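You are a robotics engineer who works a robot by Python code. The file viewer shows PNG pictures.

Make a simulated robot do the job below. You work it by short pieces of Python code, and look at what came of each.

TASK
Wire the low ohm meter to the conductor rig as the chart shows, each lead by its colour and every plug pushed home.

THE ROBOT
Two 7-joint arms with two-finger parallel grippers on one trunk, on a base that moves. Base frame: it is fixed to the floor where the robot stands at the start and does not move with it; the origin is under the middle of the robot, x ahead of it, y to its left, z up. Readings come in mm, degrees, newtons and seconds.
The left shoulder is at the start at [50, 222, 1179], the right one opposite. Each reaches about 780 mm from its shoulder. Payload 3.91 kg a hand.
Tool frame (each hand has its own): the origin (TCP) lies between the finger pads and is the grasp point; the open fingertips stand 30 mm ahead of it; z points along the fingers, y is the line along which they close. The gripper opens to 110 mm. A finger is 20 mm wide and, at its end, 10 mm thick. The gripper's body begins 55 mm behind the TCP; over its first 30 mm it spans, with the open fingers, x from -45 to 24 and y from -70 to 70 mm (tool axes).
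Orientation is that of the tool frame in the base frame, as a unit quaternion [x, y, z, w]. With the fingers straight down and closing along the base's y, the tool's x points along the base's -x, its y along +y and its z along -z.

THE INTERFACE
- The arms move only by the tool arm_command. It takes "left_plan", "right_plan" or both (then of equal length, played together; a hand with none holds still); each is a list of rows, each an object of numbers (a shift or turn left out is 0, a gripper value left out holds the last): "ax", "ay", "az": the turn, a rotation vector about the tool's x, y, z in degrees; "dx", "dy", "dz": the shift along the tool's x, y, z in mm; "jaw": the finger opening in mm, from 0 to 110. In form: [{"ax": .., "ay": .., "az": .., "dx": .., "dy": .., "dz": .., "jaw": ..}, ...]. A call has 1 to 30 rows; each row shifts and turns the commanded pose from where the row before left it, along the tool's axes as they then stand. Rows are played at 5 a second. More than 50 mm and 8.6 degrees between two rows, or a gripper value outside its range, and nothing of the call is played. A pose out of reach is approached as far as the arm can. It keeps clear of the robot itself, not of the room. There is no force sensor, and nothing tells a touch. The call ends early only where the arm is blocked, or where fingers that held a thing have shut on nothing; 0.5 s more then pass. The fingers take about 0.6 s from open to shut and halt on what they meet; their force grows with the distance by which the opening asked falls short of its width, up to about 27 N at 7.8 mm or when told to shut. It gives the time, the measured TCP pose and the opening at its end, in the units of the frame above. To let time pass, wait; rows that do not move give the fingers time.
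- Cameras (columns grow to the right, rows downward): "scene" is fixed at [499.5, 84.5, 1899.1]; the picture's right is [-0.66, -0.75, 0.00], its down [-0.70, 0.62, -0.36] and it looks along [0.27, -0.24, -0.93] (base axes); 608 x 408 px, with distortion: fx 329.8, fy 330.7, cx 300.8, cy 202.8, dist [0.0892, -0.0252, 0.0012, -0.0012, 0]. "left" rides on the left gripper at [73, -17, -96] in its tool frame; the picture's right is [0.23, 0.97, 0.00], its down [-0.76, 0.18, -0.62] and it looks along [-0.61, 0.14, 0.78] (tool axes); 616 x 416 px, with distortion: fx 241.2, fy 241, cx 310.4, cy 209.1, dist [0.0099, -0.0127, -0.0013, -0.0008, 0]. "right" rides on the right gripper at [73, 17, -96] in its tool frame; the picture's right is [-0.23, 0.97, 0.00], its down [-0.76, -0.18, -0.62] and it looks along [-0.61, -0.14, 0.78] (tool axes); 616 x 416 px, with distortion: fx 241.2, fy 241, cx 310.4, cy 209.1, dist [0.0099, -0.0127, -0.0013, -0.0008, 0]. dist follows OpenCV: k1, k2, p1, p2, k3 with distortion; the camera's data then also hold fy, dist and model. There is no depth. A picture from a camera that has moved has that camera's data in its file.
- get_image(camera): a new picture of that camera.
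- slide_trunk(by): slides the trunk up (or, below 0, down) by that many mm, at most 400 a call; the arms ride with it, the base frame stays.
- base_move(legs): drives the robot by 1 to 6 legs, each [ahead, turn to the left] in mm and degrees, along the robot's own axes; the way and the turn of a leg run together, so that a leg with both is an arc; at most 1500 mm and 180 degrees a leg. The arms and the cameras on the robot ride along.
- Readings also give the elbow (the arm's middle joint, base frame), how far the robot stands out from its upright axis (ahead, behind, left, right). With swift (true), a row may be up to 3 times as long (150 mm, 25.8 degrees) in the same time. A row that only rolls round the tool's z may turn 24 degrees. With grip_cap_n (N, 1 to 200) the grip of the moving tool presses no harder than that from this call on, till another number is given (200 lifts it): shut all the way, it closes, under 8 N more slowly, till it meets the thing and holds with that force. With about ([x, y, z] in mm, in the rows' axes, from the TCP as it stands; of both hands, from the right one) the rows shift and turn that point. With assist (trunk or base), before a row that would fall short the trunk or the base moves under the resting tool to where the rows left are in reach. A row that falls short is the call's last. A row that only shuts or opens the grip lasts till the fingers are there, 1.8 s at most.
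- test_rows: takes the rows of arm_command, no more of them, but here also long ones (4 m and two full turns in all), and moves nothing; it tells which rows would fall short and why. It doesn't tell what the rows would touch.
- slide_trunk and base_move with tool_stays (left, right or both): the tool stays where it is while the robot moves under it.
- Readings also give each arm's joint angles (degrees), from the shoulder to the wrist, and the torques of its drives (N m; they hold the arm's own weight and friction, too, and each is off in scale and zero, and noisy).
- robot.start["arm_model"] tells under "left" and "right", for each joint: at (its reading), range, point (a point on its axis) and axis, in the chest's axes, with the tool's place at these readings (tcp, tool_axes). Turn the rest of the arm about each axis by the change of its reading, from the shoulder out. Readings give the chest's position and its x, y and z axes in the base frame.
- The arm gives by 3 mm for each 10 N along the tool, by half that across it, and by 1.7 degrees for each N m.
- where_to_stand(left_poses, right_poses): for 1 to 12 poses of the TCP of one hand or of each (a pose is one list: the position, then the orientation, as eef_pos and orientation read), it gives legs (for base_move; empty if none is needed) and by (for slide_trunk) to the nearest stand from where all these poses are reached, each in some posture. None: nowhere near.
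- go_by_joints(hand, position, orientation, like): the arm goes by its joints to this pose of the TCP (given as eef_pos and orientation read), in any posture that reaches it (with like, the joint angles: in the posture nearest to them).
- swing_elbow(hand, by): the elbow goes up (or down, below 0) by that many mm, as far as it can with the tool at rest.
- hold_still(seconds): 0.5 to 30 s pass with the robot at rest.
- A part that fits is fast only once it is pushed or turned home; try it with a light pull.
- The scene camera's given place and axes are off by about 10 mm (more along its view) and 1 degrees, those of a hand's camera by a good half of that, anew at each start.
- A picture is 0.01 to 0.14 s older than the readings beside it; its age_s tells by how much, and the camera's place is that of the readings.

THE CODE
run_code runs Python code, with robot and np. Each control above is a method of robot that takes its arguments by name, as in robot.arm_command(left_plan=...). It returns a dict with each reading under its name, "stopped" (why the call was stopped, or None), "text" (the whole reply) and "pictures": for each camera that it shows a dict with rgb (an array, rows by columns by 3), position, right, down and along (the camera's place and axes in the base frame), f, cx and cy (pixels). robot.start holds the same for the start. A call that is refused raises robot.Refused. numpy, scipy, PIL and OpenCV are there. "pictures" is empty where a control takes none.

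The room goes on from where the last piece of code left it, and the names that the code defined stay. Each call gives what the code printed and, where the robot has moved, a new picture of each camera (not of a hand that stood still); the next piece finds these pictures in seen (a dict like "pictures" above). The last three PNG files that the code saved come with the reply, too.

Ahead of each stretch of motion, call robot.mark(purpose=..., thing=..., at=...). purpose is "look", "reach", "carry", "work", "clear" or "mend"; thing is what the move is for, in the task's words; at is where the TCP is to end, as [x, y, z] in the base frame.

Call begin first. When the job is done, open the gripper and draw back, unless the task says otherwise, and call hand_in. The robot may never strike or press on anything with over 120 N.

Request:
begin()

```text
The code runs in /workdir/runs/start0.
t: 0.0
left_eef_pos: [465.2, 15.0, 1004.9]
left_orientation: [0.0, 1.0, 0.001, 0.0]
left_gripper_width: 109.9
left_joint angles: [68.6, 7.3, -56.8, 83.2, 62.7, -115.2, 63.4]
left_joint torques: [14.63, -1.48, 4.99, 1.16, 0.02, 0.01, -0.06]
left_elbow: [331.8, 242.7, 1083.9]
right_eef_pos: [316.7, -342.5, 1057.1]
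right_orientation: [0.001, 1.0, 0.0, 0.001]
right_gripper_width: 110.0
right_joint angles: [-14.0, 100.3, 23.9, 126.6, -76.2, 91.6, -139.8]
right_joint torques: [7.02, 7.23, 6.82, -1.34, -0.03, 0.01, 0.12]
right_elbow: [84.0, -515.1, 1234.2]
trunk travel left (down, up): [-421.0, 61.0]
robot x, y, heading: [0.9, -5.7, -0.0]
stands out: [511.0, 293.0, 312.0, 582.0]
chest position: [1.3, 0.3, 1180.1]
chest axes: [[1.0, 0.0, 0.0], [0.0, 1.0, 0.0], [0.0, 0.0, 1.0]]
at 0 s; pictures: scene, right, left
```

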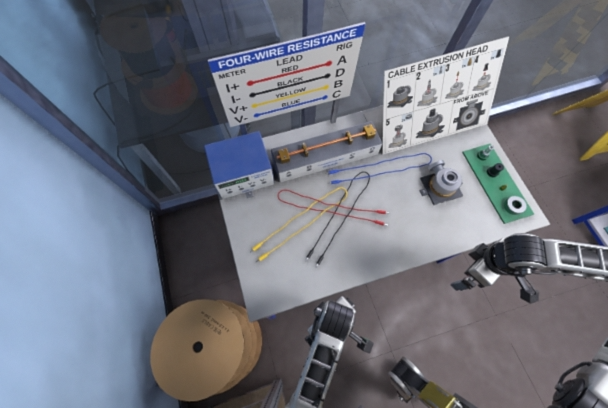

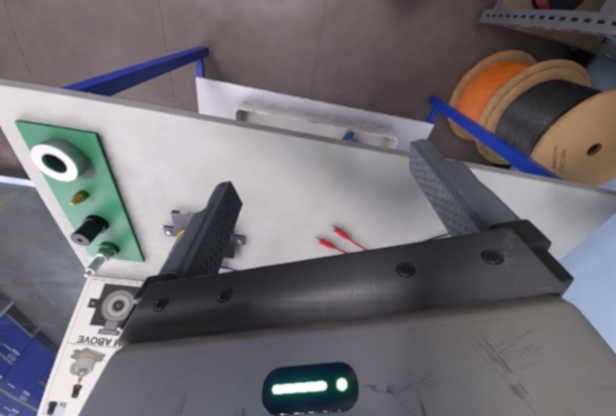

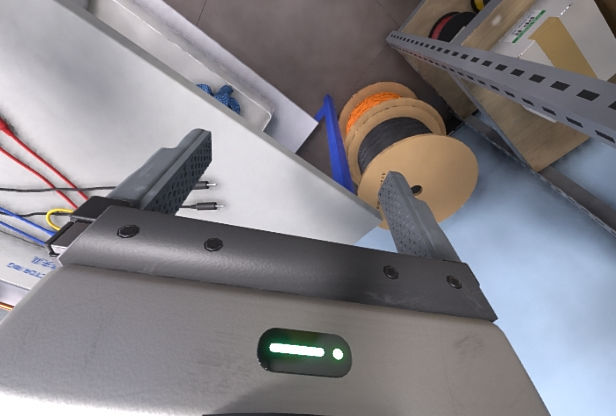

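```python
from PIL import Image
import cv2, os
print(os.getcwd())
S=robot.start
print(S.keys())
print(S['arm_model'])
for k,v in S['pictures'].items():
    print(k,{a:b for a,b in v.items() if a!='rgb'})
def crop(pic,box,s,name):
    im=Image.fromarray(pic['rgb'] if isinstance(pic,dict) else pic).crop(box)
    im=im.resize((im.width*s,im.height*s),Image.BICUBIC); im.save(name)
crop(S['pictures']['scene'],(190,10,410,150),5,'a.png')
crop(S['pictures']['scene'],(195,115,415,285),5,'b.png')
```

```text
/workdir/runs/start0
dict_keys(['stopped', 'text', 't', 'left_eef_pos', 'left_orientation', 'left_gripper_width', 'left_joint angles', 'left_joint torques', 'left_elbow', 'right_eef_pos', 'right_orientation', 'right_gripper_width', 'right_joint angles', 'right_joint torques', 'right_elbow', 'trunk travel left (down, up)', 'robot x, y, heading', 'stands out', 'chest position', 'chest axes', 'pictures', 'arm_model'])
{'left': {'at': [68.6, 7.3, -56.78, 83.2, 62.7, -115.17, 63.36], 'range': [[-66.0, 170.0], [-23.0, 147.0], [-147.0, 147.0], [2.0, 144.0], [-164.0, 164.0], [-115.0, 115.0], [-172.0, 172.0]], 'point': [[50.0, 157.8, 0.0], [50.0, 222.2, 0.0], [132.5, 233.6, -32.3], [330.8, 243.4, -98.3], [385.9, 173.4, -67.4], [465.4, 15.0, 15.9], [465.4, 15.0, -39.1]], 'axis': [[0.0, -1.0, 0.0], [0.3648, 0.0, 0.9311], [-0.9235, -0.127, 0.3618], [-0.2404, -0.5434, -0.8043], [-0.4061, 0.8089, -0.4251], [-0.8937, -0.4487, 0.0], [0.0001, -0.0001, 1.0]], 'slides': [False, False, False, False, False, False, False], 'tcp': [465.4, 15.0, -174.1], 'tool_axes': [[-1.0, -0.0003, 0.0001], [-0.0003, 1.0, 0.0001], [-0.0001, 0.0001, -1.0]]}, 'right': {'at': [-14.01, 100.33, 23.87, 126.58, -76.24, 91.64, -139.77], 'range': [[-66.0, 170.0], [-23.0, 147.0], [-147.0, 147.0], [2.0, 144.0], [-164.0, 164.0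], [-115.0, 115.0], [-172.0, 172.0]], 'point': [[50.0, -157.8, 0.0], [50.0, -222.2, 0.0], [53.9, -310.1, 15.5], [82.6, -513.6, 55.1], [165.4, -469.1, 62.5], [315.1, -342.9, 68.1], [315.1, -342.9, 13.1]], 'axis': [[0.0, -1.0, 0.0], [-0.9702, 0.0, 0.2421], [0.0434, -0.9838, 0.174], [-0.1748, 0.164, 0.9708], [0.764, 0.6445, 0.0287], [-0.6448, 0.7644, -0.0002], [0.0002, -0.0001, -1.0]], 'slides': [False, False, False, False, False, False, False], 'tcp': [315.1, -342.9, -121.9], 'tool_axes': [[-1.0, 0.0014, -0.0002], [0.0014, 1.0, -0.0001], [0.0002, -0.0001, -1.0]]}}
scene {'position': array([ 499.5,   84.5, 1899.1]), 'right': array([-0.6623, -0.7493,  0.    ]), 'down': array([-0.7004,  0.6191, -0.3552]), 'along': array([ 0.2662, -0.2353, -0.9348]), 'f': 329.8, 'cx': 300.8, 'cy': 202.8, 'fy': 330.7, 'dist': array([ 0.0892, -0.0252,  0.0012, -0.0012,  0.    ]), 'model': 'radial', 'age_s': 0.096}
right {'position': array([ 243.4, -325.8, 1153. ]), 'right': array([ 0.2302,  0.9731, -0.001 ]), 'down': array([ 0.7619, -0.1795,  0.6223]), 'along': array([ 0.6055, -0.144 , -0.7827]), 'f': 241.2, 'cx': 310.4, 'cy': 209.1, 'fy': 241.0, 'dist': array([ 0.0099, -0.0127, -0.0013, -0.0008,  0.    ]), 'model': 'radial', 'age_s': 0.09}
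left {'position': array([ 393.2,   -1.9, 1100.2]), 'right': array([-2.267e-01,  9.740e-01,  9.000e-04]), 'down': array([0.7622, 0.1769, 0.6228]), 'along': array([ 0.6064,  0.1419, -0.7824]), 'f': 241.2, 'cx': 310.4, 'cy': 209.1, 'fy': 241.0, 'dist': array([ 0.0099, -0.0127, -0.0013, -0.0008,  0.    ]), 'model': 'radial', 'age_s': 0.104}
at 0 s; pictures: a.png, b.png
```

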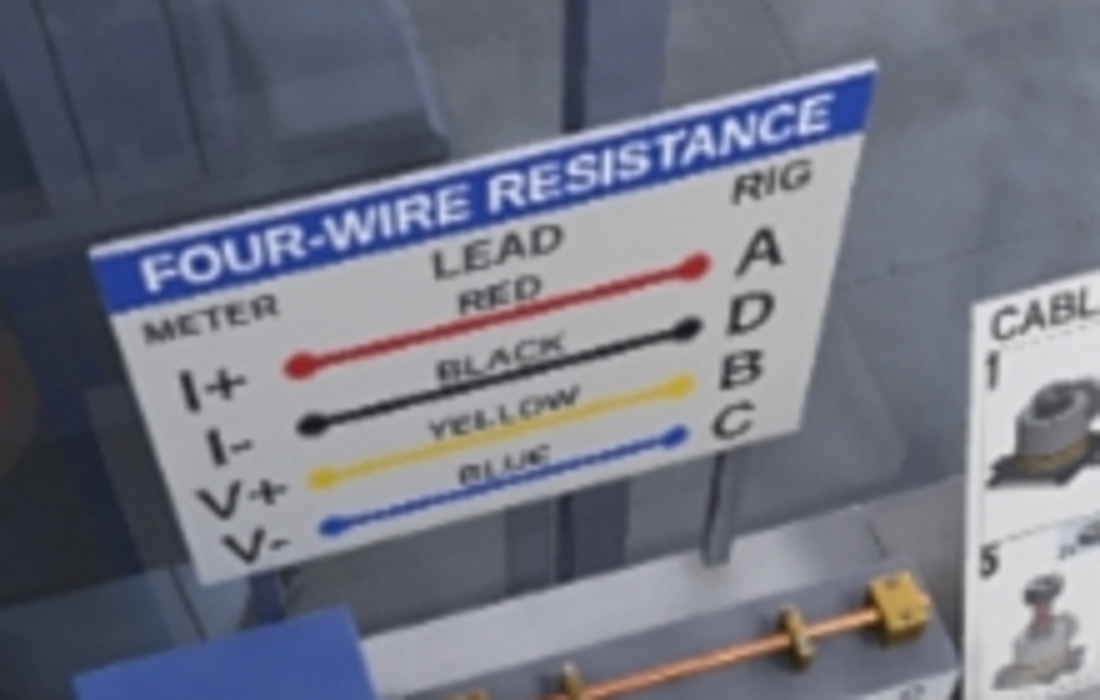

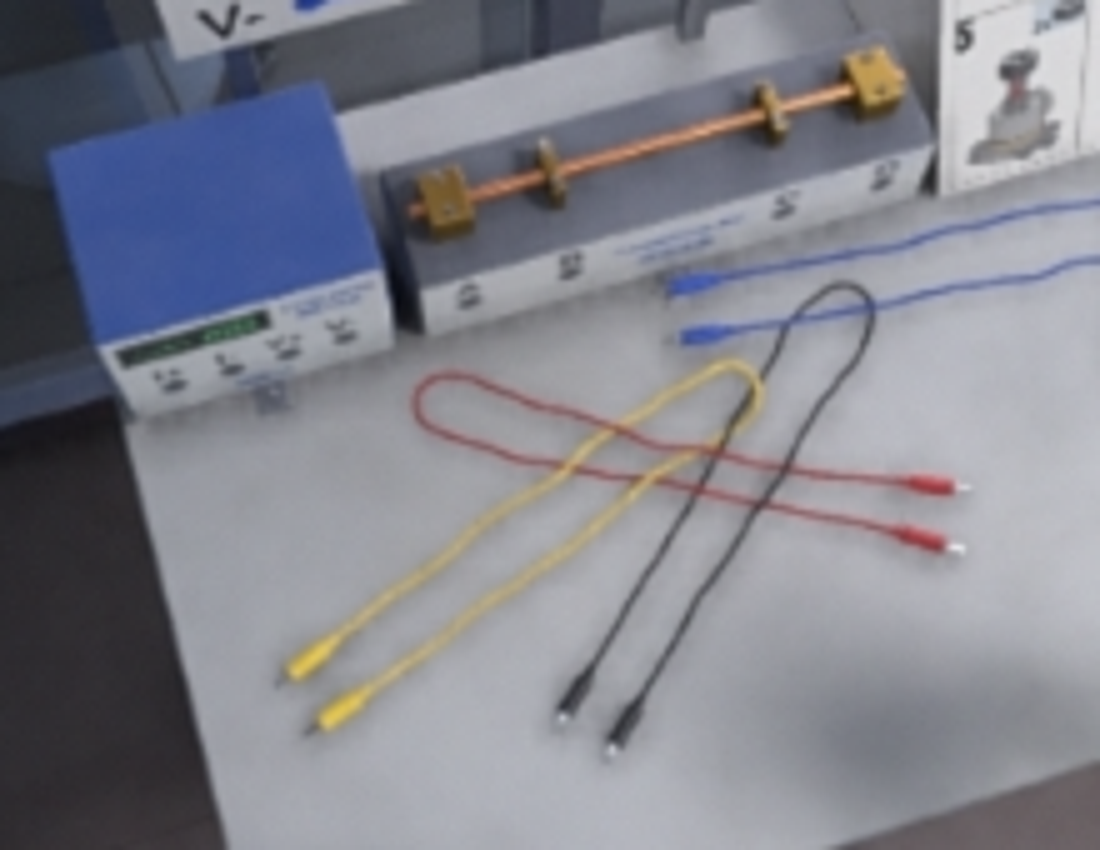

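```python
P0=S['pictures']
def ray(pic,uv):
    K=np.array([[pic['f'],0,pic['cx']],[0,pic.get('fy',pic['f']),pic['cy']],[0,0,1]])
    p=cv2.undistortPointsIter(np.array([[uv]],float),K,np.array(pic['dist'],float),None,None,(cv2.TERM_CRITERIA_COUNT,100,0))[0,0]
    d=p[0]*np.array(pic['right'])+p[1]*np.array(pic['down'])+np.array(pic['along'])
    return np.array(pic['position'],float),d/np.linalg.norm(d)
def proj(pic,X):
    X=np.atleast_2d(np.array(X,float))
    K=np.array([[pic['f'],0,pic['cx']],[0,pic.get('fy',pic['f']),pic['cy']],[0,0,1]])
    R=np.array([pic['right'],pic['down'],pic['along']])
    Y=(X-pic['position'])@R.T
    return cv2.projectPoints(Y,np.zeros(3),np.zeros(3),K,np.array(pic['dist'],float))[0][:,0]
def onz(pic,uv,z):
    o,d=ray(pic,uv); return o+d*(z-o[2])/d[2]
def tri(obs):
    A=np.zeros((3,3));b=np.zeros(3);rs=[ray(*o) for o in obs]
    for o,d in rs:
        M=np.eye(3)-np.outer(d,d);A+=M;b+=M@o
    X=np.linalg.solve(A,b)
    return X,[np.linalg.norm(np.cross(X-o,d)) for o,d in rs]
from PIL import ImageDraw
def crop(pic,box,s,name,step=10,marks=None):
    im=Image.fromarray(pic['rgb'] if isinstance(pic,dict) else pic).crop(box)
    im=im.resize((im.width*s,im.height*s),Image.BICUBIC)
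    d=ImageDraw.Draw(im)
    for x in range((box[0]//step+1)*step,box[2],step):
        X=(x-box[0]+.5)*s; d.line([X,0,X,6],fill=(255,0,255)); d.text((X+2,6),str(x),fill=(255,0,255))
    for y in range((box[1]//step+1)*step,box[3],step):
        Y=(y-box[1]+.5)*s; d.line([0,Y,6,Y],fill=(255,0,255)); d.text((8,Y-5),str(y),fill=(255,0,255))
    if marks is not None:
        for u,v in marks:
            X=(u-box[0]+.5)*s;Y=(v-box[1]+.5)*s
            d.line([X-4,Y,X+4,Y],fill=(0,255,0));d.line([X,Y-4,X,Y+4],fill=(0,255,0))
    im.save(name)
np.set_printoptions(precision=2,suppress=True)
crop(P0['left'],(160,160,240,230),10,'a.png')
crop(P0['right'],(300,205,380,265),10,'b.png')
crop(P0['scene'],(290,190,400,280),9,'c.png')
```

```text
at 0 s; pictures: a.png, b.png, c.png
```

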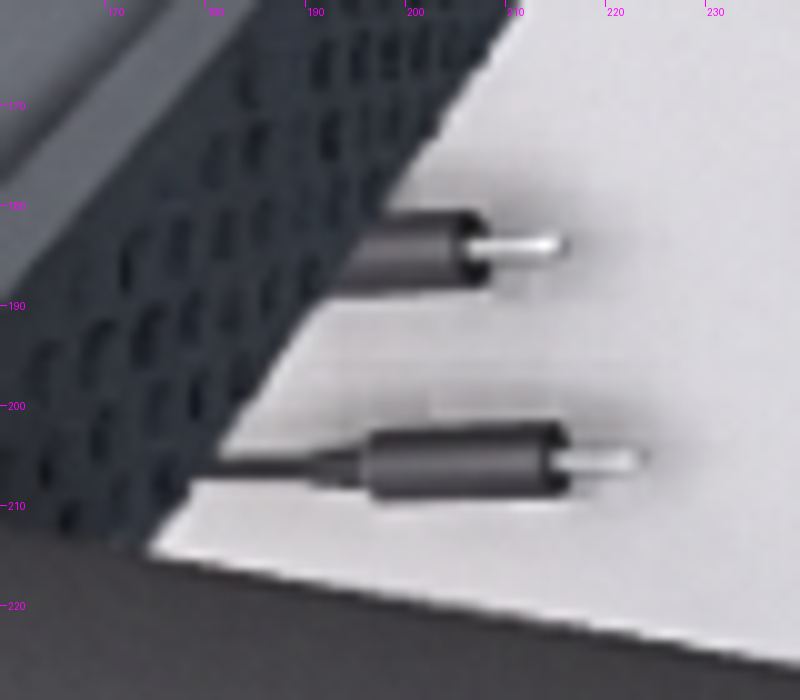

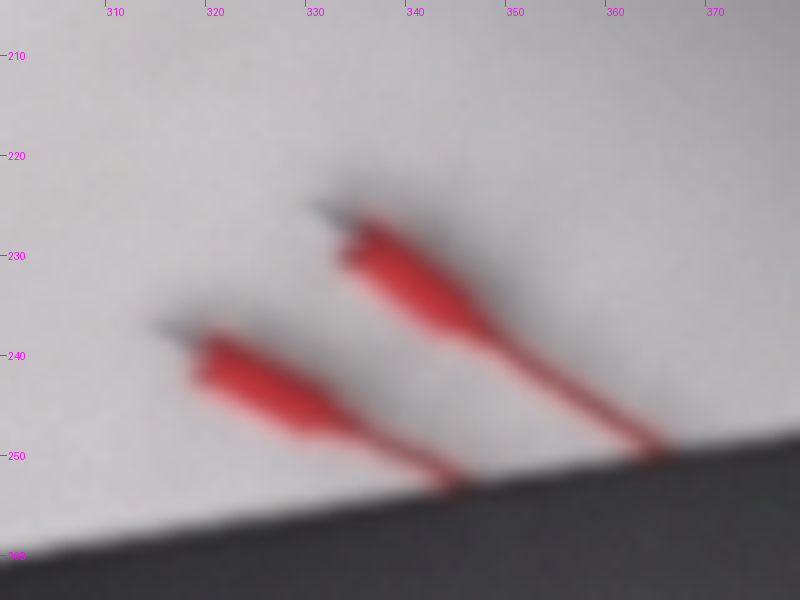

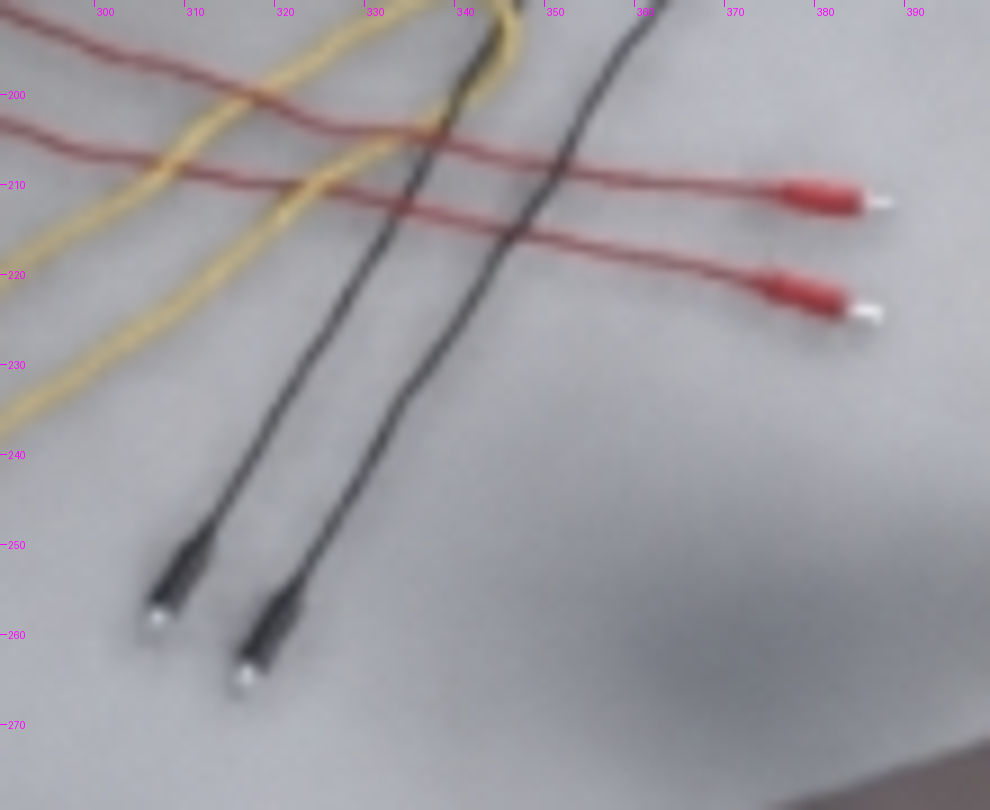

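```python
sc,L,Rr=P0['scene'],P0['left'],P0['right']
print(tri([(sc,(309.5,253.2)),(L,(205.5,205.8))]))
print(tri([(sc,(317.5,263.5)),(L,(207,184.3))]))
print(tri([(sc,(381,211.5)),(Rr,(325.5,243))]))
print(tri([(sc,(379,222.3)),(Rr,(340.5,232.5))]))
print('corner',tri([(sc,(249,321)),(L,(385,217))]))
z=850
for n,uv in dict(c1=(249,321),c2=(549.5,224),c3=(488,126),ml=(221,199),mr=(273.5,184.5),rl=(280.5,182),rr=(379,153),y1=(257.5,246.5),y2=(263,257),b1=(333,172),b2=(336,182)).items():
    print(n,onz(sc,uv,z))
```

```text
(array([ 655.56, -101.08,  802.58]), [np.float64(7.270260106883244), np.float64(7.270260106883198)])
(array([612.2 , -97.05, 805.41]), [np.float64(6.780902625319064), np.float64(6.780902625319138)])
(array([ 600.7 , -378.23,  810.8 ]), [np.float64(0.938628948093867), np.float64(0.9386289480939682)])
(array([ 578.06, -344.11,  811.2 ]), [np.float64(0.6724181500803023), np.float64(0.6724181500802088)])
corner (array([628.93, 188.01, 779.46]), [np.float64(1.0779072901694062), np.float64(1.0779072901692908)])
c1 [620.14 182.28 850.  ]
c2 [ 216.71 -729.24  850.  ]
c3 [ 571.34 -885.76  850.  ]
ml [988.21  14.41 850.  ]
mr [ 911.84 -153.46  850.  ]
rl [ 903.01 -177.8   850.  ]
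rr [ 755.28 -516.15  850.  ]
y1 [778.06  24.83 850.  ]
y2 [739.89  32.94 850.  ]
b1 [ 809.86 -341.3   850.  ]
b2 [ 774.97 -322.65  850.  ]
at 0 s; pictures: none, as the robot has not moved
```

```python
z=800
for n,uv in dict(c1=(249,321),c2=(549.5,224),c3=(488,126),ml=(221,199),mr=(273.5,184.5),rl=(280.5,182),rr=(379,153),y1=(257.5,246.5),y2=(263,257),b1=(333,172),b2=(336,182)).items():
    print(n,onz(sc,uv,z))
def topview(pic,z,name,x0=150,x1=1300,y0=-1000,y1=350,s=0.8):
    ys=np.arange(y1,y0,-1/s);xs=np.arange(x1,x0,-1/s)
    Y,X=np.meshgrid(ys,xs)
    uv=proj(pic,np.c_[X.ravel(),Y.ravel(),np.full(X.size,z)]).reshape(*X.shape,2).astype(np.float32)
    im=Image.fromarray(cv2.remap(pic['rgb'],uv[...,0],uv[...,1],cv2.INTER_CUBIC))
    d=ImageDraw.Draw(im)
    for x in range(int(np.ceil(x0/100))*100,x1,100):
        for y in range(int(np.ceil(y0/100))*100,y1,100):
            u,v=(y1-y)*s,(x1-x)*s
            d.line([u-3,v,u+3,v],fill=(255,0,255));d.line([u,v-3,u,v+3],fill=(255,0,255))
        d.text((2,(x1-x)*s),str(x),fill=(255,0,255))
    for y in range(int(np.ceil(y0/100))*100,y1,100): d.text(((y1-y)*s,2),str(y),fill=(255,0,255))
    im.save(name)
topview(sc,800,'a.png')
crop(sc,(205,160,295,210),12,'b.png')
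crop(sc,(275,130,395,190),9,'c.png')
```

```text
c1 [625.89 186.94 800.  ]
c2 [ 203.23 -768.02  800.  ]
c3 [ 574.77 -932.01  800.  ]
ml [1011.5    11.07  800.  ]
mr [ 931.49 -164.8   800.  ]
rl [ 922.24 -190.3   800.  ]
rr [ 767.47 -544.77  800.  ]
y1 [791.33  21.99 800.  ]
y2 [751.35  30.48 800.  ]
b1 [ 824.65 -361.6   800.  ]
b2 [ 788.09 -342.05  800.  ]
at 0 s; pictures: a.png, b.png, c.png
```

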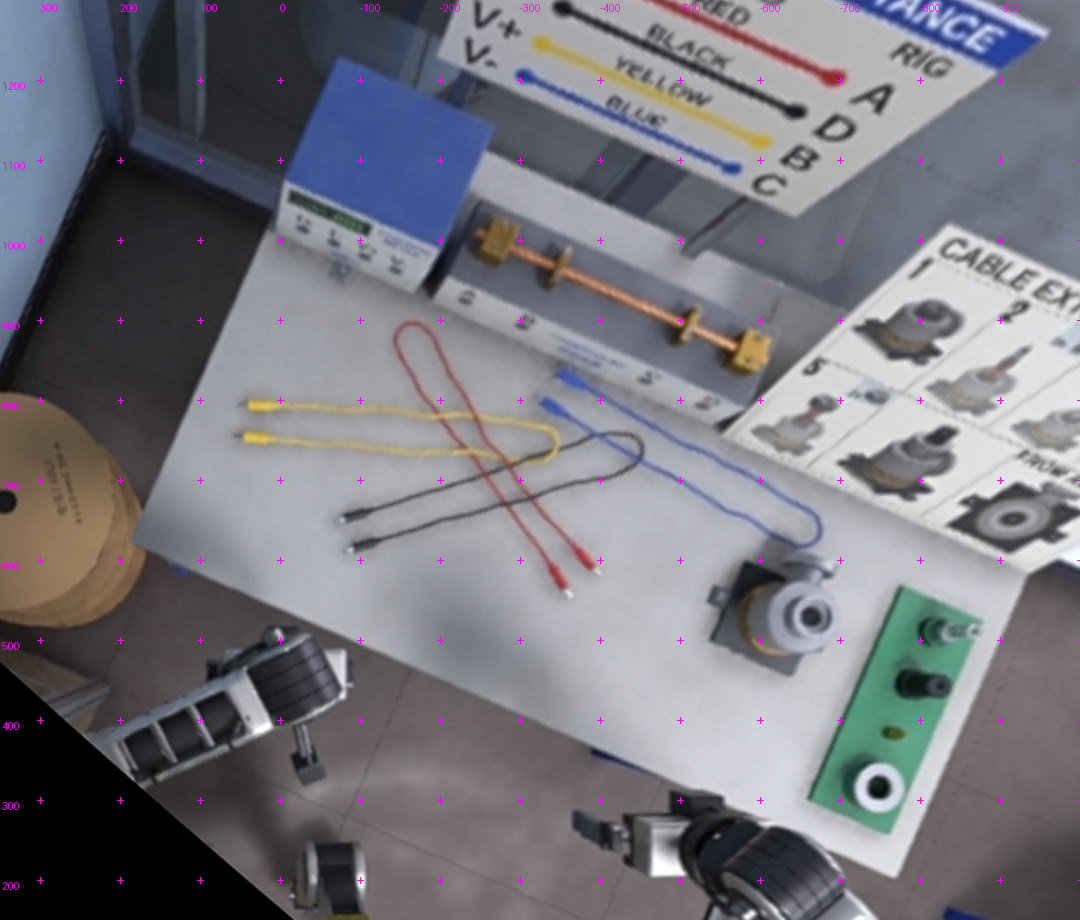

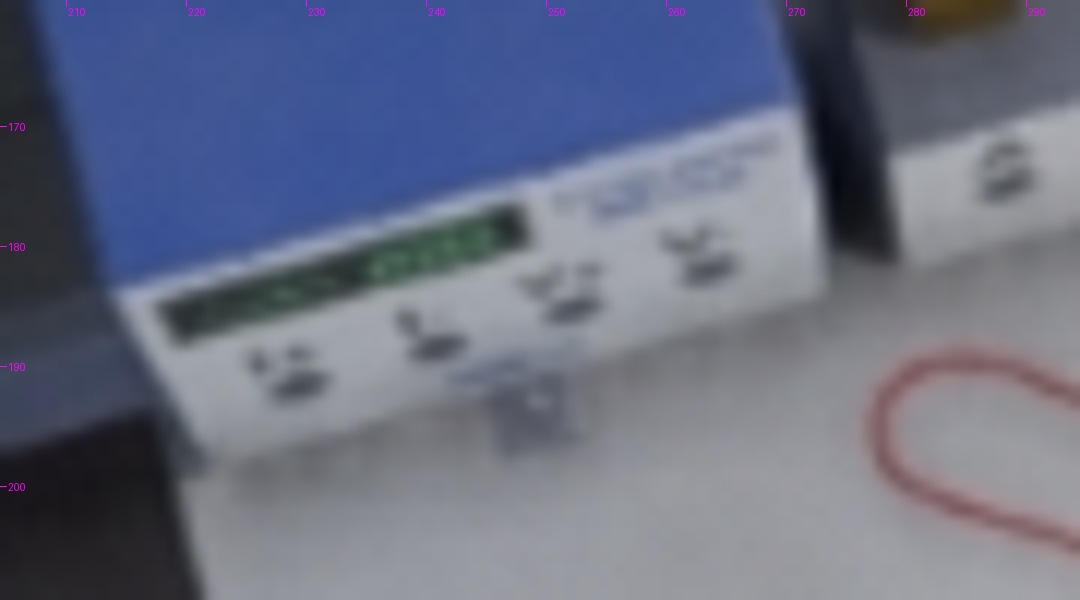

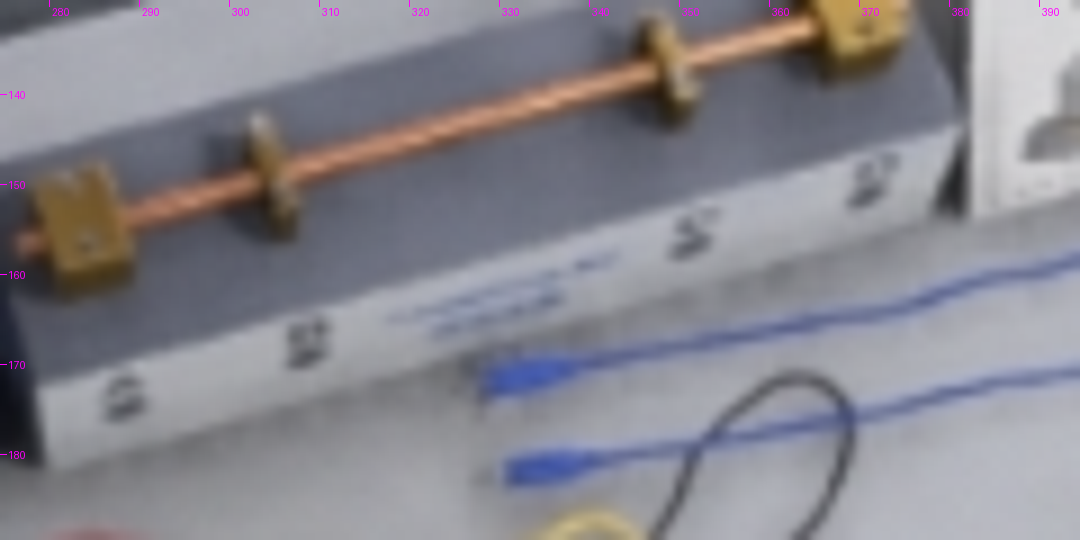

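```python
crop(sc,(230,220,608,408),3,'a.png',step=20)
crop(Rr,(0,0,616,300),2,'b.png',step=20)
crop(L,(0,0,616,330),2,'c.png',step=20)
print(S['text'])
```

```text
t: 0.0
left_eef_pos: [465.2, 15.0, 1004.9]
left_orientation: [0.0, 1.0, 0.001, 0.0]
left_gripper_width: 109.9
left_joint angles: [68.6, 7.3, -56.8, 83.2, 62.7, -115.2, 63.4]
left_joint torques: [14.63, -1.48, 4.99, 1.16, 0.02, 0.01, -0.06]
left_elbow: [331.8, 242.7, 1083.9]
right_eef_pos: [316.7, -342.5, 1057.1]
right_orientation: [0.001, 1.0, 0.0, 0.001]
right_gripper_width: 110.0
right_joint angles: [-14.0, 100.3, 23.9, 126.6, -76.2, 91.6, -139.8]
right_joint torques: [7.02, 7.23, 6.82, -1.34, -0.03, 0.01, 0.12]
right_elbow: [84.0, -515.1, 1234.2]
trunk travel left (down, up): [-421.0, 61.0]
robot x, y, heading: [0.9, -5.7, -0.0]
stands out: [511.0, 293.0, 312.0, 582.0]
chest position: [1.3, 0.3, 1180.1]
chest axes: [[1.0, 0.0, 0.0], [0.0, 1.0, 0.0], [0.0, 0.0, 1.0]]
at 0 s; pictures: a.png, b.png, c.png
```

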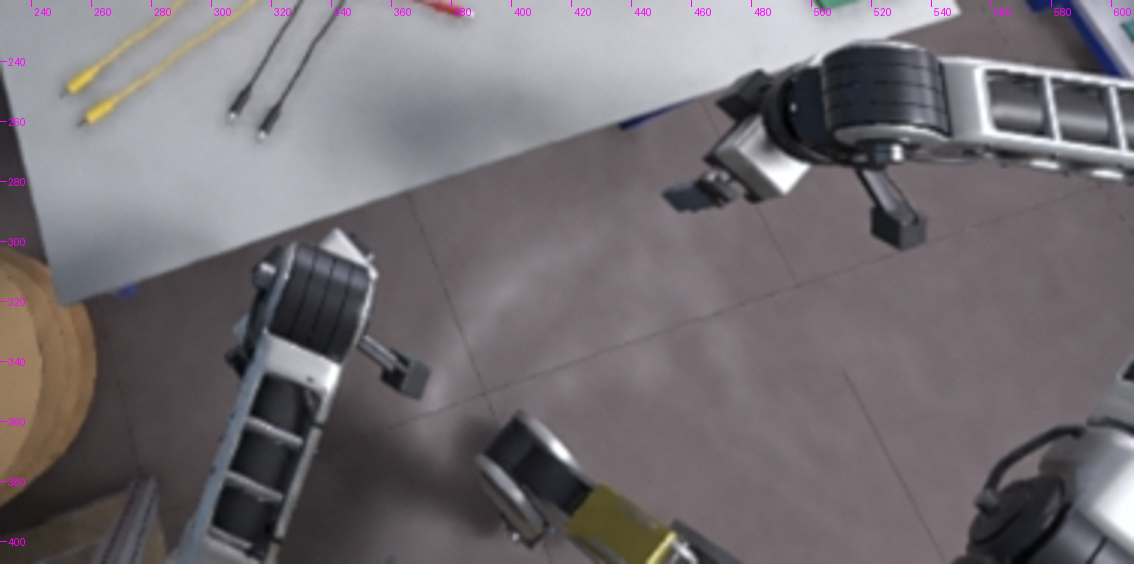

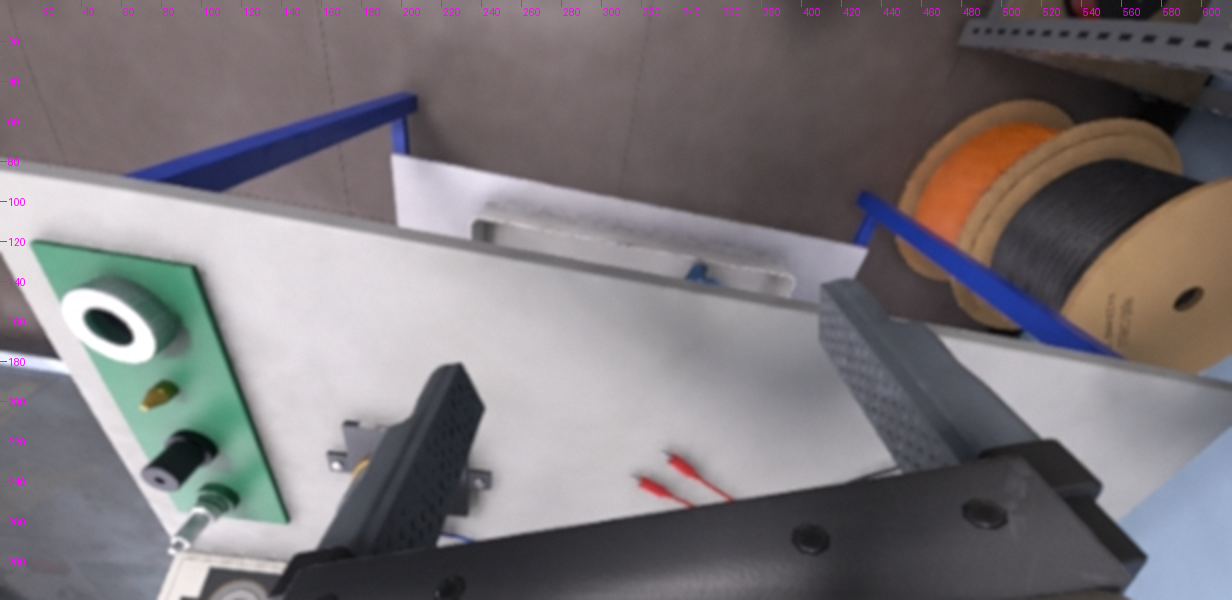

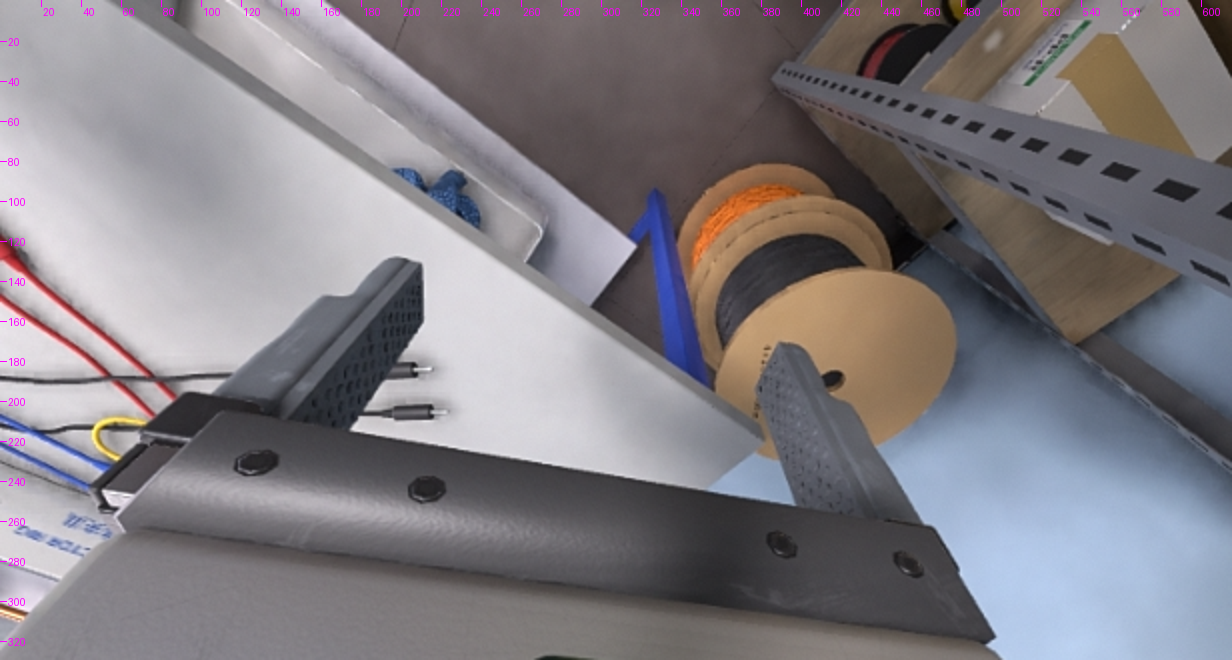

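```python
from scipy.spatial.transform import Rotation as Ro
from scipy.optimize import least_squares
TH=np.radians(-24.0)
Bm=Ro.from_euler('z',TH).as_matrix()   # bench->base
def toB(p): return np.array(p,float)@Bm
def toW(p): return np.array(p,float)@Bm.T
def T(n,obs):
    X,e=tri(obs); print(n,toB(X),np.round(e,1))
T('post foot',[(L,(387,38)),(Rr,(482,18)),(sc,(277,381))])
T('left leg foot',[(L,(327,96)),(Rr,(432,98))])
print('right leg',toB(onz(Rr,(206,50),0)),toB(onz(sc,(438,261),0)))
T('shelf corner',[(L,(318,123)),(Rr,(434,124))])
T('reel top',[(L,(416,189)),(Rr,(594,149)),(sc,(197.5,347))])
for z in (0,400,800): print('cart',toB(onz(sc,(573,219),z)),toB(onz(sc,(606,246),z)))
def onu(pic,uv,u):
    o,d=ray(pic,uv);o=toB(o);d=toB(d);return o+d*(u-o[0])/d[0]
for n,uv in dict(Ip=(229.3,191.5),Im=(240.7,188.2),Vp=(252.3,185),Vm=(263.3,181.8),A=(288.5,174.7),B=(308.8,169),C=(351,157),D=(371,151),mtl=(214,183.5),mtr=(270,168.5),rtl=(279,172.5),rtr=(380.5,143.5),sw=(248,192)).items():
    print(n,onu(sc,uv,920))
for n,(a,b) in dict(y1=((252,250),(262,243.5)),y2=((258,260.5),(268,254)),k1=((307,257.5),(312,249.5)),k2=((317,264),(322,255.5)),r1=((385,212),(376,211)),r2=((383.5,223.5),(374.5,221)),b1=((328.5,172.5),(337.5,170.7)),b2=((331,182),(340,181.2))).items():
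    A=toB(onz(sc,a,806));B=toB(onz(sc,b,806));print(n,(A+B)/2,np.degrees(np.arctan2(*(A-B)[[1,0]])).round(),np.linalg.norm(A-B).round())
AM=S['arm_model']
def fk(h,q):
    m=AM[h];R=np.eye(3);t=np.zeros(3);pts=[]
    for i in range(7):
        p=np.array(m['point'][i]);a=np.array(m['axis'][i]);a=a/np.linalg.norm(a)
        pts.append(R@p+t)
        Ri=Ro.from_rotvec(a*np.radians(q[i]-m['at'][i])).as_matrix()
        t=R@(p-Ri@p)+t;R=R@Ri
    return R@np.array(m['tcp'])+t,R@np.array(m['tool_axes']).T,np.array(pts)
print(fk('left',[0,0,0,0,0,0,0]))
crop(L,(0,110,120,320),5,'a.png')
```

```text
post foot [231.32 455.65 -52.15] [18.2  6.6 12.2]
left leg foot [523.88 366.43  38.74] [3. 3.]
right leg [ 535.31 -590.1     0.  ] [ 539.47 -575.37    0.  ]
shelf corner [609.33 386.63 117.04] [0. 0.]
reel top [490.98 669.68 493.49] [9.6 6.  4.9]
cart [  542.08 -1413.33     0.  ] [  353.78 -1488.37     0.  ]
cart [  516.78 -1056.59   400.  ] [  368.14 -1115.83   400.  ]
cart [ 491.47 -699.86  800.  ] [ 382.5  -743.29  800.  ]
Ip [920.   383.11 840.34]
Im [920.   342.7  841.07]
Vp [920.   301.34 840.53]
Vm [920.   261.56 841.27]
A [920.   169.26 840.97]
B [920.    93.61 840.39]
C [920.   -66.76 839.86]
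D [ 920.   -143.43  841.91]
mtl [920.   414.46 928.56]
mtr [920.   229.56 925.16]
rtl [920.   201.85 878.55]
rtr [ 920.   -171.    879.46]
sw [920.   324.01 793.51]
y1 [712.09 343.34 806.  ] 107.0 39.0
y2 [671.84 333.29 806.  ] 106.0 39.0
k1 [637.1  182.06 806.  ] 130.0 32.0
k2 [607.38 156.84 806.  ] 131.0 33.0
r1 [ 703.72 -100.42  806.  ] -114.0 31.0
r2 [668.91 -80.47 806.  ] -124.0 31.0
b1 [899.35   6.03 806.  ] 85.0 34.0
b2 [858.74  10.75 806.  ] 78.0 33.0
(array([  50.11,  222.12, -775.56]), array([[-1.,  0.,  0.],
       [ 0.,  1., -0.],
       [-0., -0., -1.]]), array([[  50.  ,  157.8 ,    0.  ],
       [  50.  ,  222.2 ,    0.  ],
       [  50.03,  222.25,  -89.33],
       [  70.06,  222.15, -297.59],
       [  50.02,  222.2 , -389.73],
       [  50.07,  222.16, -585.56],
       [  50.09,  222.15, -640.56]]))
at 0 s; pictures: a.png
```

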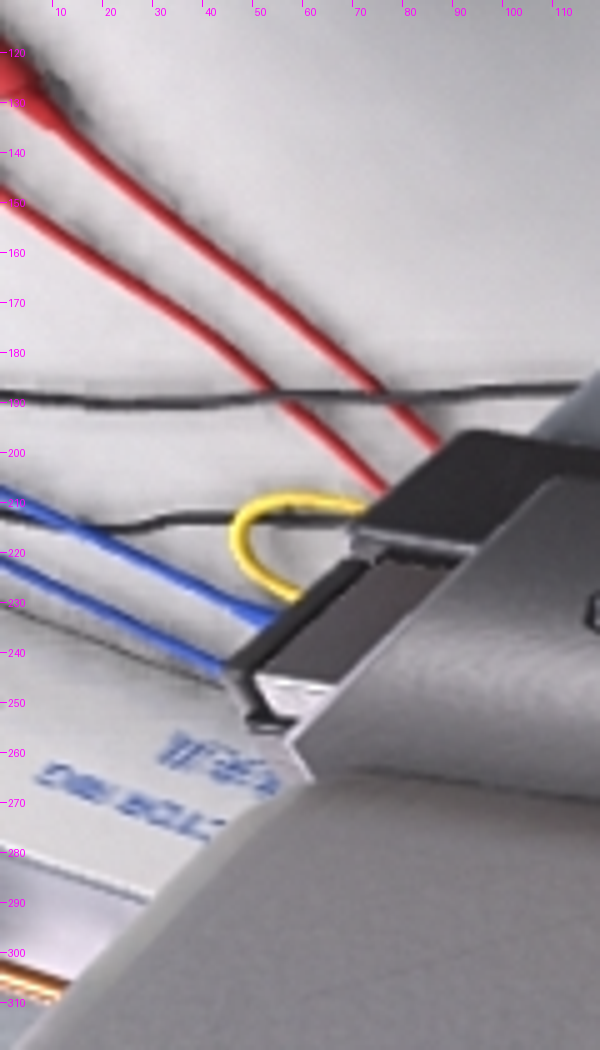

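```python
def toolR(yaw,tilt,front=True,roll=0):
    # bench frame; pin direction yaw; fingers lean toward the pin by tilt
    t=np.radians(tilt)
    z=np.array([np.sin(t),0,-np.cos(t)]);x=np.array([np.cos(t),0,np.sin(t)])*(1 if front else -1)
    R=np.c_[x,np.cross(z,x),z]
    return Ro.from_euler('z',yaw,degrees=True).as_matrix()@Ro.from_euler('x',roll,degrees=True).as_matrix()@R
def iks(h,p,R,n=36):
    # chest-frame pose -> list of (swivel, q, elbow)
    m=AM[h];rng=np.array(m['range']);sh=np.array(m['point'][1]);w=p-190*R[:,2];d=np.linalg.norm(w-sh)
    a,b=298.3,288.7
    if d>585: return []
    e1=(w-sh)/d;dn=np.array([0,0,-1.]);dn=dn-e1*(dn@e1);dn/=np.linalg.norm(dn);sd=np.cross(e1,dn)*(1 if h=='left' else -1)
    x=(a*a-b*b+d*d)/(2*d);r=np.sqrt(a*a-x*x);out=[];q=np.array(m['at'])
    for s in (0,20,40,60,80,100,120):
        el=sh+e1*x+r*(np.cos(np.radians(s))*dn+np.sin(np.radians(s))*sd)
        def f(q):
            P,Q,pts=fk(h,q);return np.r_[P-p,Ro.from_matrix(Q.T@R).as_rotvec()*200,(pts[3]-el)*.3]
        q=least_squares(f,q).x;q=(q+180)%360-180
        if np.sign(q[5])!=np.sign(m['at'][5]): q[4]+=180;q[5]*=-1;q[6]+=180;q=(q+180)%360-180
        out.append((s,q.copy(),el))
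    return out
poses=dict(b2=((859,11,806),78),V_=((895,262,840),0),Ip=((895,383,840),0),Ipp=((800,383,860),0),C=((895,-67,840),0),D=((895,-143,840),0),y1=((712,343,806),107),k2=((607,157,806),131),r2=((669,-80,806),-124))
def study(base,hd,zc,front=True,tilt=30,names=None):
    Rc=Ro.from_euler('z',hd,degrees=True).as_matrix();c=np.array([*base,zc])
    for n,(g,yaw) in poses.items():
        if names and n not in names: continue
        R=toolR(yaw,tilt,front);p=np.array(g)-28*R[:,2]
        print(n)
        for s,q,el in iks('left',(p-c)@Rc,Rc.T@R)[::2]: print('  ',s,q.round(),(Rc@el+c).round())
study((260,-105),-22,1179)
```

```text
b2
   0 [  37.    0.    0.   65.  -31. -105.  -88.] [571.  10. 953.]
   40 [  43.   20.  -35.   65.   10. -109.  -66.] [615.  90. 984.]
   80 [ 63.  32. -78.  65.  49. -99. -46.] [ 661.  124. 1062.]
   120 [  86.   28. -124.   65.   82.  -79.  -37.] [ 686.   95. 1151.]
V_
   0 [ 21.  21.  42.  85.  12. -86. 158.] [539. 150. 930.]
   40 [   5.   43.   21.   85.   38.  -75. -177.] [503. 262. 970.]
   80 [  -1.   69.   -4.   84.   59.  -55. -158.] [ 510.  334. 1072.]
   120 [ 115.   81. -149.   84.   77.  -29. -142.] [ 555.  330. 1188.]
Ip
   0 [ 25.  35.  51.  63.  18. -81. 144.] [561. 212. 972.]
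   40 [  7.  51.  29.  63.  47. -70. 162.] [ 515.  287. 1002.]
   80 [ -5.  70.   5.  63.  76. -51. 173.] [ 505.  339. 1080.]
   120 [  90.   86. -124.   63.  112.  -30.  171.] [ 536.  342. 1168.]
Ipp
   0 [-168.  153. -116.   89.   21.  -96.  141.] [505. 197. 929.]
   40 [ 165.  138. -129.   89.   48.  -80.  165.] [427. 294. 972.]
   80 [ 131.  119. -133.   89.   71.  -55.  180.] [ 405.  363. 1080.]
   120 [  64.  106.  -98.   89.   96.  -27. -175.] [ 447.  374. 1203.]
C
   0 [  27.    1.    1.   88.  -10.  -87. -161.] [534.  28. 924.]
   40 [  34.   27.  -30.   88.   17.  -85. -133.] [591. 136. 966.]
   80 [  61.   43.  -76.   88.   41.  -72. -109.] [ 649.  183. 1071.]
   120 [  96.   38. -129.   88.   59.  -50.  -88.] [ 680.  147. 1191.]
D
   0 [  33.   -4.   -6.   78.  -14.  -85. -153.] [547.  -7. 942.]
   40 [  43.   18.  -39.   78.   15.  -85. -127.] [611.  81. 979.]
   80 [  66.   31.  -81.   78.   41.  -73. -104.] [ 667.  116. 1074.]
   120 [  93.   25. -126.   78.   65.  -53.  -87.] [ 688.   81. 1182.]
y1
   0 [  13.   13.   44.   94.  -31. -106. -107.] [493. 128. 903.]
   40 [  -4.   37.   24.   94.    7. -112.  -77.] [460. 254. 945.]
   80 [ -15.   65.    4.   94.   42. -100.  -49.] [ 479.  337. 1053.]
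   120 [ 105.   84. -144.   94.   69.  -76.  -32.] [ 541.  339. 1175.]
k2
   0 [   1.    0.   21.  116.  -31. -134.  -66.] [413.  82. 882.]
   40 [  -5.   33.   -0.  116.   26. -136.  -17.] [447. 234. 929.]
   80 [  10.   65.  -35.  116.   63. -111.   12.] [ 525.  313. 1048.]
   120 [  99.   67. -141.  116.   85.  -78.   22.] [ 610.  283. 1183.]
r2
   0 [  11.    2.   10.  104.   33. -122.   84.] [466.  66. 891.]
   40 [ 13.  33. -17. 104.  66. -98. 106.] [519. 198. 936.]
   80 [ 41.  57. -63. 104.  90. -67. 113.] [ 593.  258. 1050.]
   120 [  94.   52. -133.  104.  121.  -36.  102.] [ 655.  219. 1180.]
at 0 s; pictures: none, as the robot has not moved
```

```python
def rx(a): return Ro.from_euler('x',a,degrees=True).as_matrix()
def ry(a): return Ro.from_euler('y',a,degrees=True).as_matrix()
def rz(a): return Ro.from_euler('z',a,degrees=True).as_matrix()
q=AM['left']['at'];T0=np.diag([-1,1,-1.])
print(ry(-q[0])@rx(q[1])@rz(q[2])@ry(-q[3])@rz(q[4])@ry(-q[5])@rz(q[6])@T0)
ua=np.array([20,0,-297.6]);fa=np.array([-20,0,-288.]);la,lb=np.linalg.norm(ua),np.linalg.norm(fa)
RNG=np.array(AM['left']['range'])
def ikL(p,R,s,flip=True):
    sh=np.array([50,222.2,0]);w=p-190*R[:,2]-sh;d=np.linalg.norm(w)
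    if d>584: return None
    q4=np.degrees(np.arccos((d*d-la*la-lb*lb)/(2*la*lb)))+7.82
    e1=w/d;dn=np.array([0,0,-1.]);dn=dn-e1*(dn@e1);dn/=np.linalg.norm(dn);sd=np.cross(e1,dn)
    e2=np.cos(np.radians(s))*dn+np.sin(np.radians(s))*sd
    w0=ua+ry(-q4)@fa;f1=w0/np.linalg.norm(w0);f2=ua-f1*(ua@f1);f2/=np.linalg.norm(f2)
    Rs=np.c_[e1,e2,np.cross(e1,e2)]@np.c_[f1,f2,np.cross(f1,f2)].T
    a=Ro.from_matrix(Rs).as_euler('YXZ',degrees=True)
    b=Ro.from_matrix((Rs@ry(-q4)).T@R@T0).as_euler('ZYZ',degrees=True)
    q=np.array([-a[0],a[1],a[2],q4,b[0],-b[1],b[2]])
    if flip: q[4]+=180;q[5]*=-1;q[6]+=180
    return (q+180)%360-180,sh+Rs@ua,d
poses=dict(b2=((859,11,806),78,30),b1c=((893,-50,802),85,0),V_=((895,262,840),0,30),Ip=((895,383,840),0,30),Ipp=((820,383,850),0,30),D=((895,-143,840),0,30),Dp=((820,-143,850),0,30),y1=((712,343,806),107,30),y2=((672,333,806),106,30),k1=((637,182,806),120,30),k2=((607,157,806),120,30),k2h=((607,157,856),120,30),r2=((669,-80,806),-124,30))
def marg(base,hd,zc,verbose=False):
    Rc=rz(hd);c=np.array([*base,zc]);ms={}
    for n,(g,yaw,tilt) in poses.items():
        R=toolR(yaw,tilt);p=np.array(g)-28*R[:,2];best=(-99,)
        for s in range(10,111,10):
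            r=ikL((p-c)@Rc,Rc.T@R,s)
            if r is None: break
            m=min(np.min(r[0]-RNG[:,0]),np.min(RNG[:,1]-r[0]),(584-r[2])/2)
            if m>best[0]: best=(round(m,1),s,r[0].round(),(Rc@r[1]+c).round(),round(r[2]))
        ms[n]=best[0]
        if verbose: print(n,best)
    return ms
res=[]
for hd in (-30,-15,0):
  for u in (230,270,310):
    for v in (-260,-220,-180,-140,-100):
      for zc in (1179,1230):
        m=marg((u,v),hd,zc);k=min(m,key=m.get);res.append((m[k],k,hd,u,v,zc))
res.sort(reverse=True)
for r in res[:15]: print(r)
r=res[0];marg(r[3:5],r[2],r[5],True)
```

```text
[[-1. -0. -0.]
 [-0.  1.  0.]
 [ 0.  0. -1.]]
(np.float64(6.3), 'k1', -15, 310, -100, 1179)
(np.float64(6.0), 'k1', -30, 310, -100, 1230)
(np.float64(5.8), 'k1', -15, 310, -100, 1230)
(np.float64(4.1), 'k2h', -30, 310, -100, 1179)
(np.float64(4.1), 'k2h', -30, 270, -180, 1230)
(np.float64(3.9), 'k1', -30, 230, -100, 1230)
(np.float64(3.8), 'k2h', -30, 310, -180, 1230)
(np.float64(3.5), 'k1', -15, 310, -140, 1230)
(np.float64(3.3), 'k1', -30, 270, -100, 1230)
(np.float64(3.2), 'Ip', -30, 310, -220, 1230)
(np.float64(2.3), 'k2h', -15, 310, -220, 1179)
(np.float64(1.8), 'k2h', -30, 270, -140, 1230)
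(np.float64(1.8), 'k2', -15, 270, -140, 1230)
(np.float64(1.3), 'k1', -30, 270, -100, 1179)
(np.float64(1.1), 'k2h', -30, 310, -140, 1230)
b2 (np.float64(24.2), 110, array([  83.,   22., -115.,   71., -105.,   86.,  148.]), array([ 710.,  124., 1134.]), 500)
b1c (np.float64(29.3), 110, array([  84.,   25., -113.,   61.,  -82.,   65.,  135.]), array([ 709.,  137., 1141.]), 525)
V_ (np.float64(45.2), 100, array([  40.,   80.,  -62.,   93., -119.,   44.,   39.]), array([ 540.,  369., 1134.]), 430)
Ip (np.float64(47.7), 70, array([  -2.,   64.,    7.,   75., -116.,   58.,   -2.]), array([ 499.,  357., 1049.]), 489)
Ipp (np.float64(41.6), 60, array([ -24.,   52.,   36.,   93., -122.,   68.,   -4.]), array([ 425.,  349., 1013.]), 431)
D (np.float64(36.2), 100, array([  81.,   21., -106.,   82., -128.,   66.,   90.]), array([ 710.,  116., 1131.]), 468)
Dp (np.float64(32.8), 100, array([  84.,   23., -109.,  100., -131.,   75.,  104.]), array([ 711.,  127., 1141.]), 408)
y1 (np.float64(24.3), 100, array([  13.,   79.,  -41.,  102., -125.,   91.,  146.]), array([ 520.,  374., 1117.]), 400)
y2 (np.float64(22.4), 100, array([ -18.,   80.,  -12.,  111., -128.,   92.,  150.]), array([ 492.,  383., 1117.]), 363)
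k1 (np.float64(6.3), 110, array([  83.,   65., -122.,  119., -106.,   88., -166.]), array([ 618.,  319., 1151.]), 332)
k2 (np.float64(15.3), 110, array([  84.,   61., -125.,  124., -105.,   87., -157.]), array([ 633.,  304., 1150.]), 310)
k2h (np.float64(13.7), 110, array([  97.,   63., -130.,  130.,  -98.,   90., -157.]), array([ 626.,  313., 1185.]), 283)
r2 (np.float64(35.7), 70, array([ 37.,  48., -60., 108., -99.,  73., -62.]), array([ 602.,  268., 1016.]), 375)
at 0 s; pictures: none, as the robot has not moved
```

```python
poses=dict(b2=((859,11,806),78,30,0),b1c=((893,-40,802),85,0,0),V_=((895,262,840),0,30,0),Im=((895,343,840),0,30,0),Imp=((830,343,850),0,30,0),D=((895,-143,840),0,30,0),y1=((712,343,806),107,30,0),y2=((672,333,806),106,30,0),k1=((637,182,806),130,30,0),k2=((607,157,806),130,30,0),k2h=((607,157,856),130,30,0),k2m=((720,100,870),50,30,0),r2=((669,-80,806),-124,30,1),Ip=((895,383,840),0,30,1),A=((895,169,840),0,30,1))
def marg(base,hd,zc,verbose=False):
    Rc=rz(hd);c=np.array([*base,zc]);ms={}
    for n,(g,yaw,tilt,fl) in poses.items():
        R=toolR(yaw,tilt);p=np.array(g)-28*R[:,2];best=(-99,)
        for s in range(30,111,10):
            r=ikL((p-c)@Rc,Rc.T@R,s,fl)
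            if r is None: break
            if not fl and r[0][6]>80: r[0][6]-=360
            m=min(np.min(r[0]-RNG[:,0]),np.min(RNG[:,1]-r[0]),(584-r[2])/2)
            if m>best[0]: best=(round(m,1),s,r[0].round(),(Rc@r[1]+c).round(),round(r[2]))
        ms[n]=best[0]
        if verbose: print(n,best)
    return ms
res=[]
for hd in (-30,-20,-10):
  for u in (260,290,320):
    for v in (0,30,60,90):
      for zc in (1130,1179):
        m=marg((u,v),hd,zc);k=min(m,key=m.get);res.append((m[k],k,hd,u,v,zc))
res.sort(reverse=True)
for r in res[:20]: print(r)
marg((290,50),-25,1179,True)
```

```text
(np.float64(19.4), 'k2h', -20, 320, 30, 1179)
(np.float64(19.0), 'b1c', -30, 290, 60, 1179)
(np.float64(16.7), 'k2h', -30, 290, 30, 1179)
(np.float64(16.4), 'k2h', -20, 320, 0, 1179)
(np.float64(16.4), 'Imp', -30, 260, 0, 1179)
(np.float64(16.3), 'y2', -30, 320, 90, 1179)
(np.float64(15.4), 'y2', -20, 290, 0, 1130)
(np.float64(15.2), 'y2', -30, 260, 30, 1130)
(np.float64(14.9), 'k2h', -30, 320, 60, 1179)
(np.float64(14.6), 'y2', -20, 320, 60, 1130)
(np.float64(14.4), 'y2', -30, 290, 90, 1130)
(np.float64(14.3), 'y2', -20, 320, 30, 1130)
(np.float64(14.3), 'y2', -30, 290, 60, 1130)
(np.float64(13.9), 'b1c', -20, 290, 0, 1179)
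(np.float64(13.6), 'k2m', -30, 290, 0, 1179)
(np.float64(13.6), 'b1c', -10, 320, 0, 1130)
(np.float64(13.3), 'b1c', -30, 260, 30, 1179)
(np.float64(13.2), 'b1c', -20, 290, 30, 1130)
(np.float64(12.4), 'b1c', -30, 260, 60, 1130)
(np.float64(12.3), 'b1c', -20, 320, 60, 1179)
b2 (np.float64(15.5), 90, array([ 72.,  10., -95.,  47.,  64., -96., -36.]), array([ 698.,  141., 1085.]), 553)
b1c (np.float64(12.1), 30, array([ 56.,   6., -31.,  43.,  29., -93., -54.]), array([ 669.,  142., 1025.]), 560)
V_ (np.float64(39.0), 100, array([  54.,   79.,  -78.,  105.,   47.,  -54., -112.]), array([ 610.,  464., 1136.]), 388)
Im (np.float64(42.9), 100, array([ -12.,   83.,  -11.,  101.,   53.,  -47., -128.]), array([ 564.,  493., 1136.]), 403)
Imp (np.float64(27.6), 70, array([ -32.,   55.,   26.,  116.,   42.,  -69., -144.]), array([ 470.,  486., 1031.]), 343)
D (np.float64(23.1), 110, array([  84.,    4., -115.,   55.,   67.,  -62.,  -90.]), array([ 699.,  108., 1141.]), 538)
y1 (np.float64(26.8), 110, array([  77.,   76., -113.,  111.,   69.,  -88.,   -6.]), array([ 627.,  452., 1151.]), 365)
y2 (np.float64(24.4), 110, array([  76.,   77., -115.,  120.,   66.,  -89.,    1.]), array([ 621.,  457., 1151.]), 329)
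k1 (np.float64(25.0), 100, array([  73.,   53., -107.,  113.,   86.,  -90.,   37.]), array([ 691.,  359., 1117.]), 358)
k2 (np.float64(27.8), 100, array([  75.,   48., -111.,  116.,   88.,  -87.,   44.]), array([ 702.,  334., 1117.]), 346)
k2h (np.float64(22.8), 100, array([  83.,   50., -111.,  121.,   94.,  -91.,   46.]), array([ 704.,  342., 1147.]), 323)
k2m (np.float64(23.3), 110, array([  96.,   34., -122.,  119.,   70.,  -92.,  -16.]), array([ 726.,  261., 1193.]), 330)
r2 (np.float64(46.3), 90, array([ 68.,  38., -96.,  98., -89.,  50., -46.]), array([ 707.,  284., 1084.]), 416)
Ip (np.float64(37.1), 90, array([ -29.,   74.,   14.,   98., -124.,   51.,   37.]), array([ 532.,  499., 1101.]), 416)
A (np.float64(29.0), 100, array([  74.,   65.,  -99.,  104., -135.,   61.,   81.]), array([ 665.,  408., 1136.]), 392)
at 0 s; pictures: none, as the robot has not moved
```

```python
robot.mark(purpose='reach',thing='blue lead plug',at=[585,-120,1005])
r=robot.base_move(legs=[[0,-12],[190,0]])
print(r['text'])
```

```text
t: 2.6
left_eef_pos: [644.0, -121.2, 1004.6]
left_orientation: [0.105, 0.994, 0.001, 0.0]
left_gripper_width: 109.9
left_joint angles: [68.6, 7.3, -56.8, 83.2, 62.7, -115.2, 63.4]
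left_joint torques: [14.57, -0.54, 4.79, 1.41, 0.11, 0.0, -0.11]
left_elbow: [561.2, 132.4, 1081.7]
right_eef_pos: [422.1, -440.6, 1056.6]
right_orientation: [0.105, 0.994, -0.001, 0.0]
right_gripper_width: 110.0
right_joint angles: [-13.9, 100.2, 23.8, 126.6, -76.3, 91.8, -139.8]
right_joint torques: [7.37, 7.03, 6.87, -1.29, -0.01, 0.0, 0.1]
right_elbow: [159.7, -559.8, 1234.1]
trunk travel left (down, up): [-421.0, 61.0]
robot x, y, heading: [189.0, -37.1, -11.9]
stands out: [511.0, 293.0, 311.0, 582.0]
chest position: [184.9, -40.4, 1180.8]
chest axes: [[0.9782, -0.2077, -0.0002], [0.2077, 0.9782, 0.0], [0.0002, -0.0001, 1.0]]
at 3 s; pictures: scene, right, left
```

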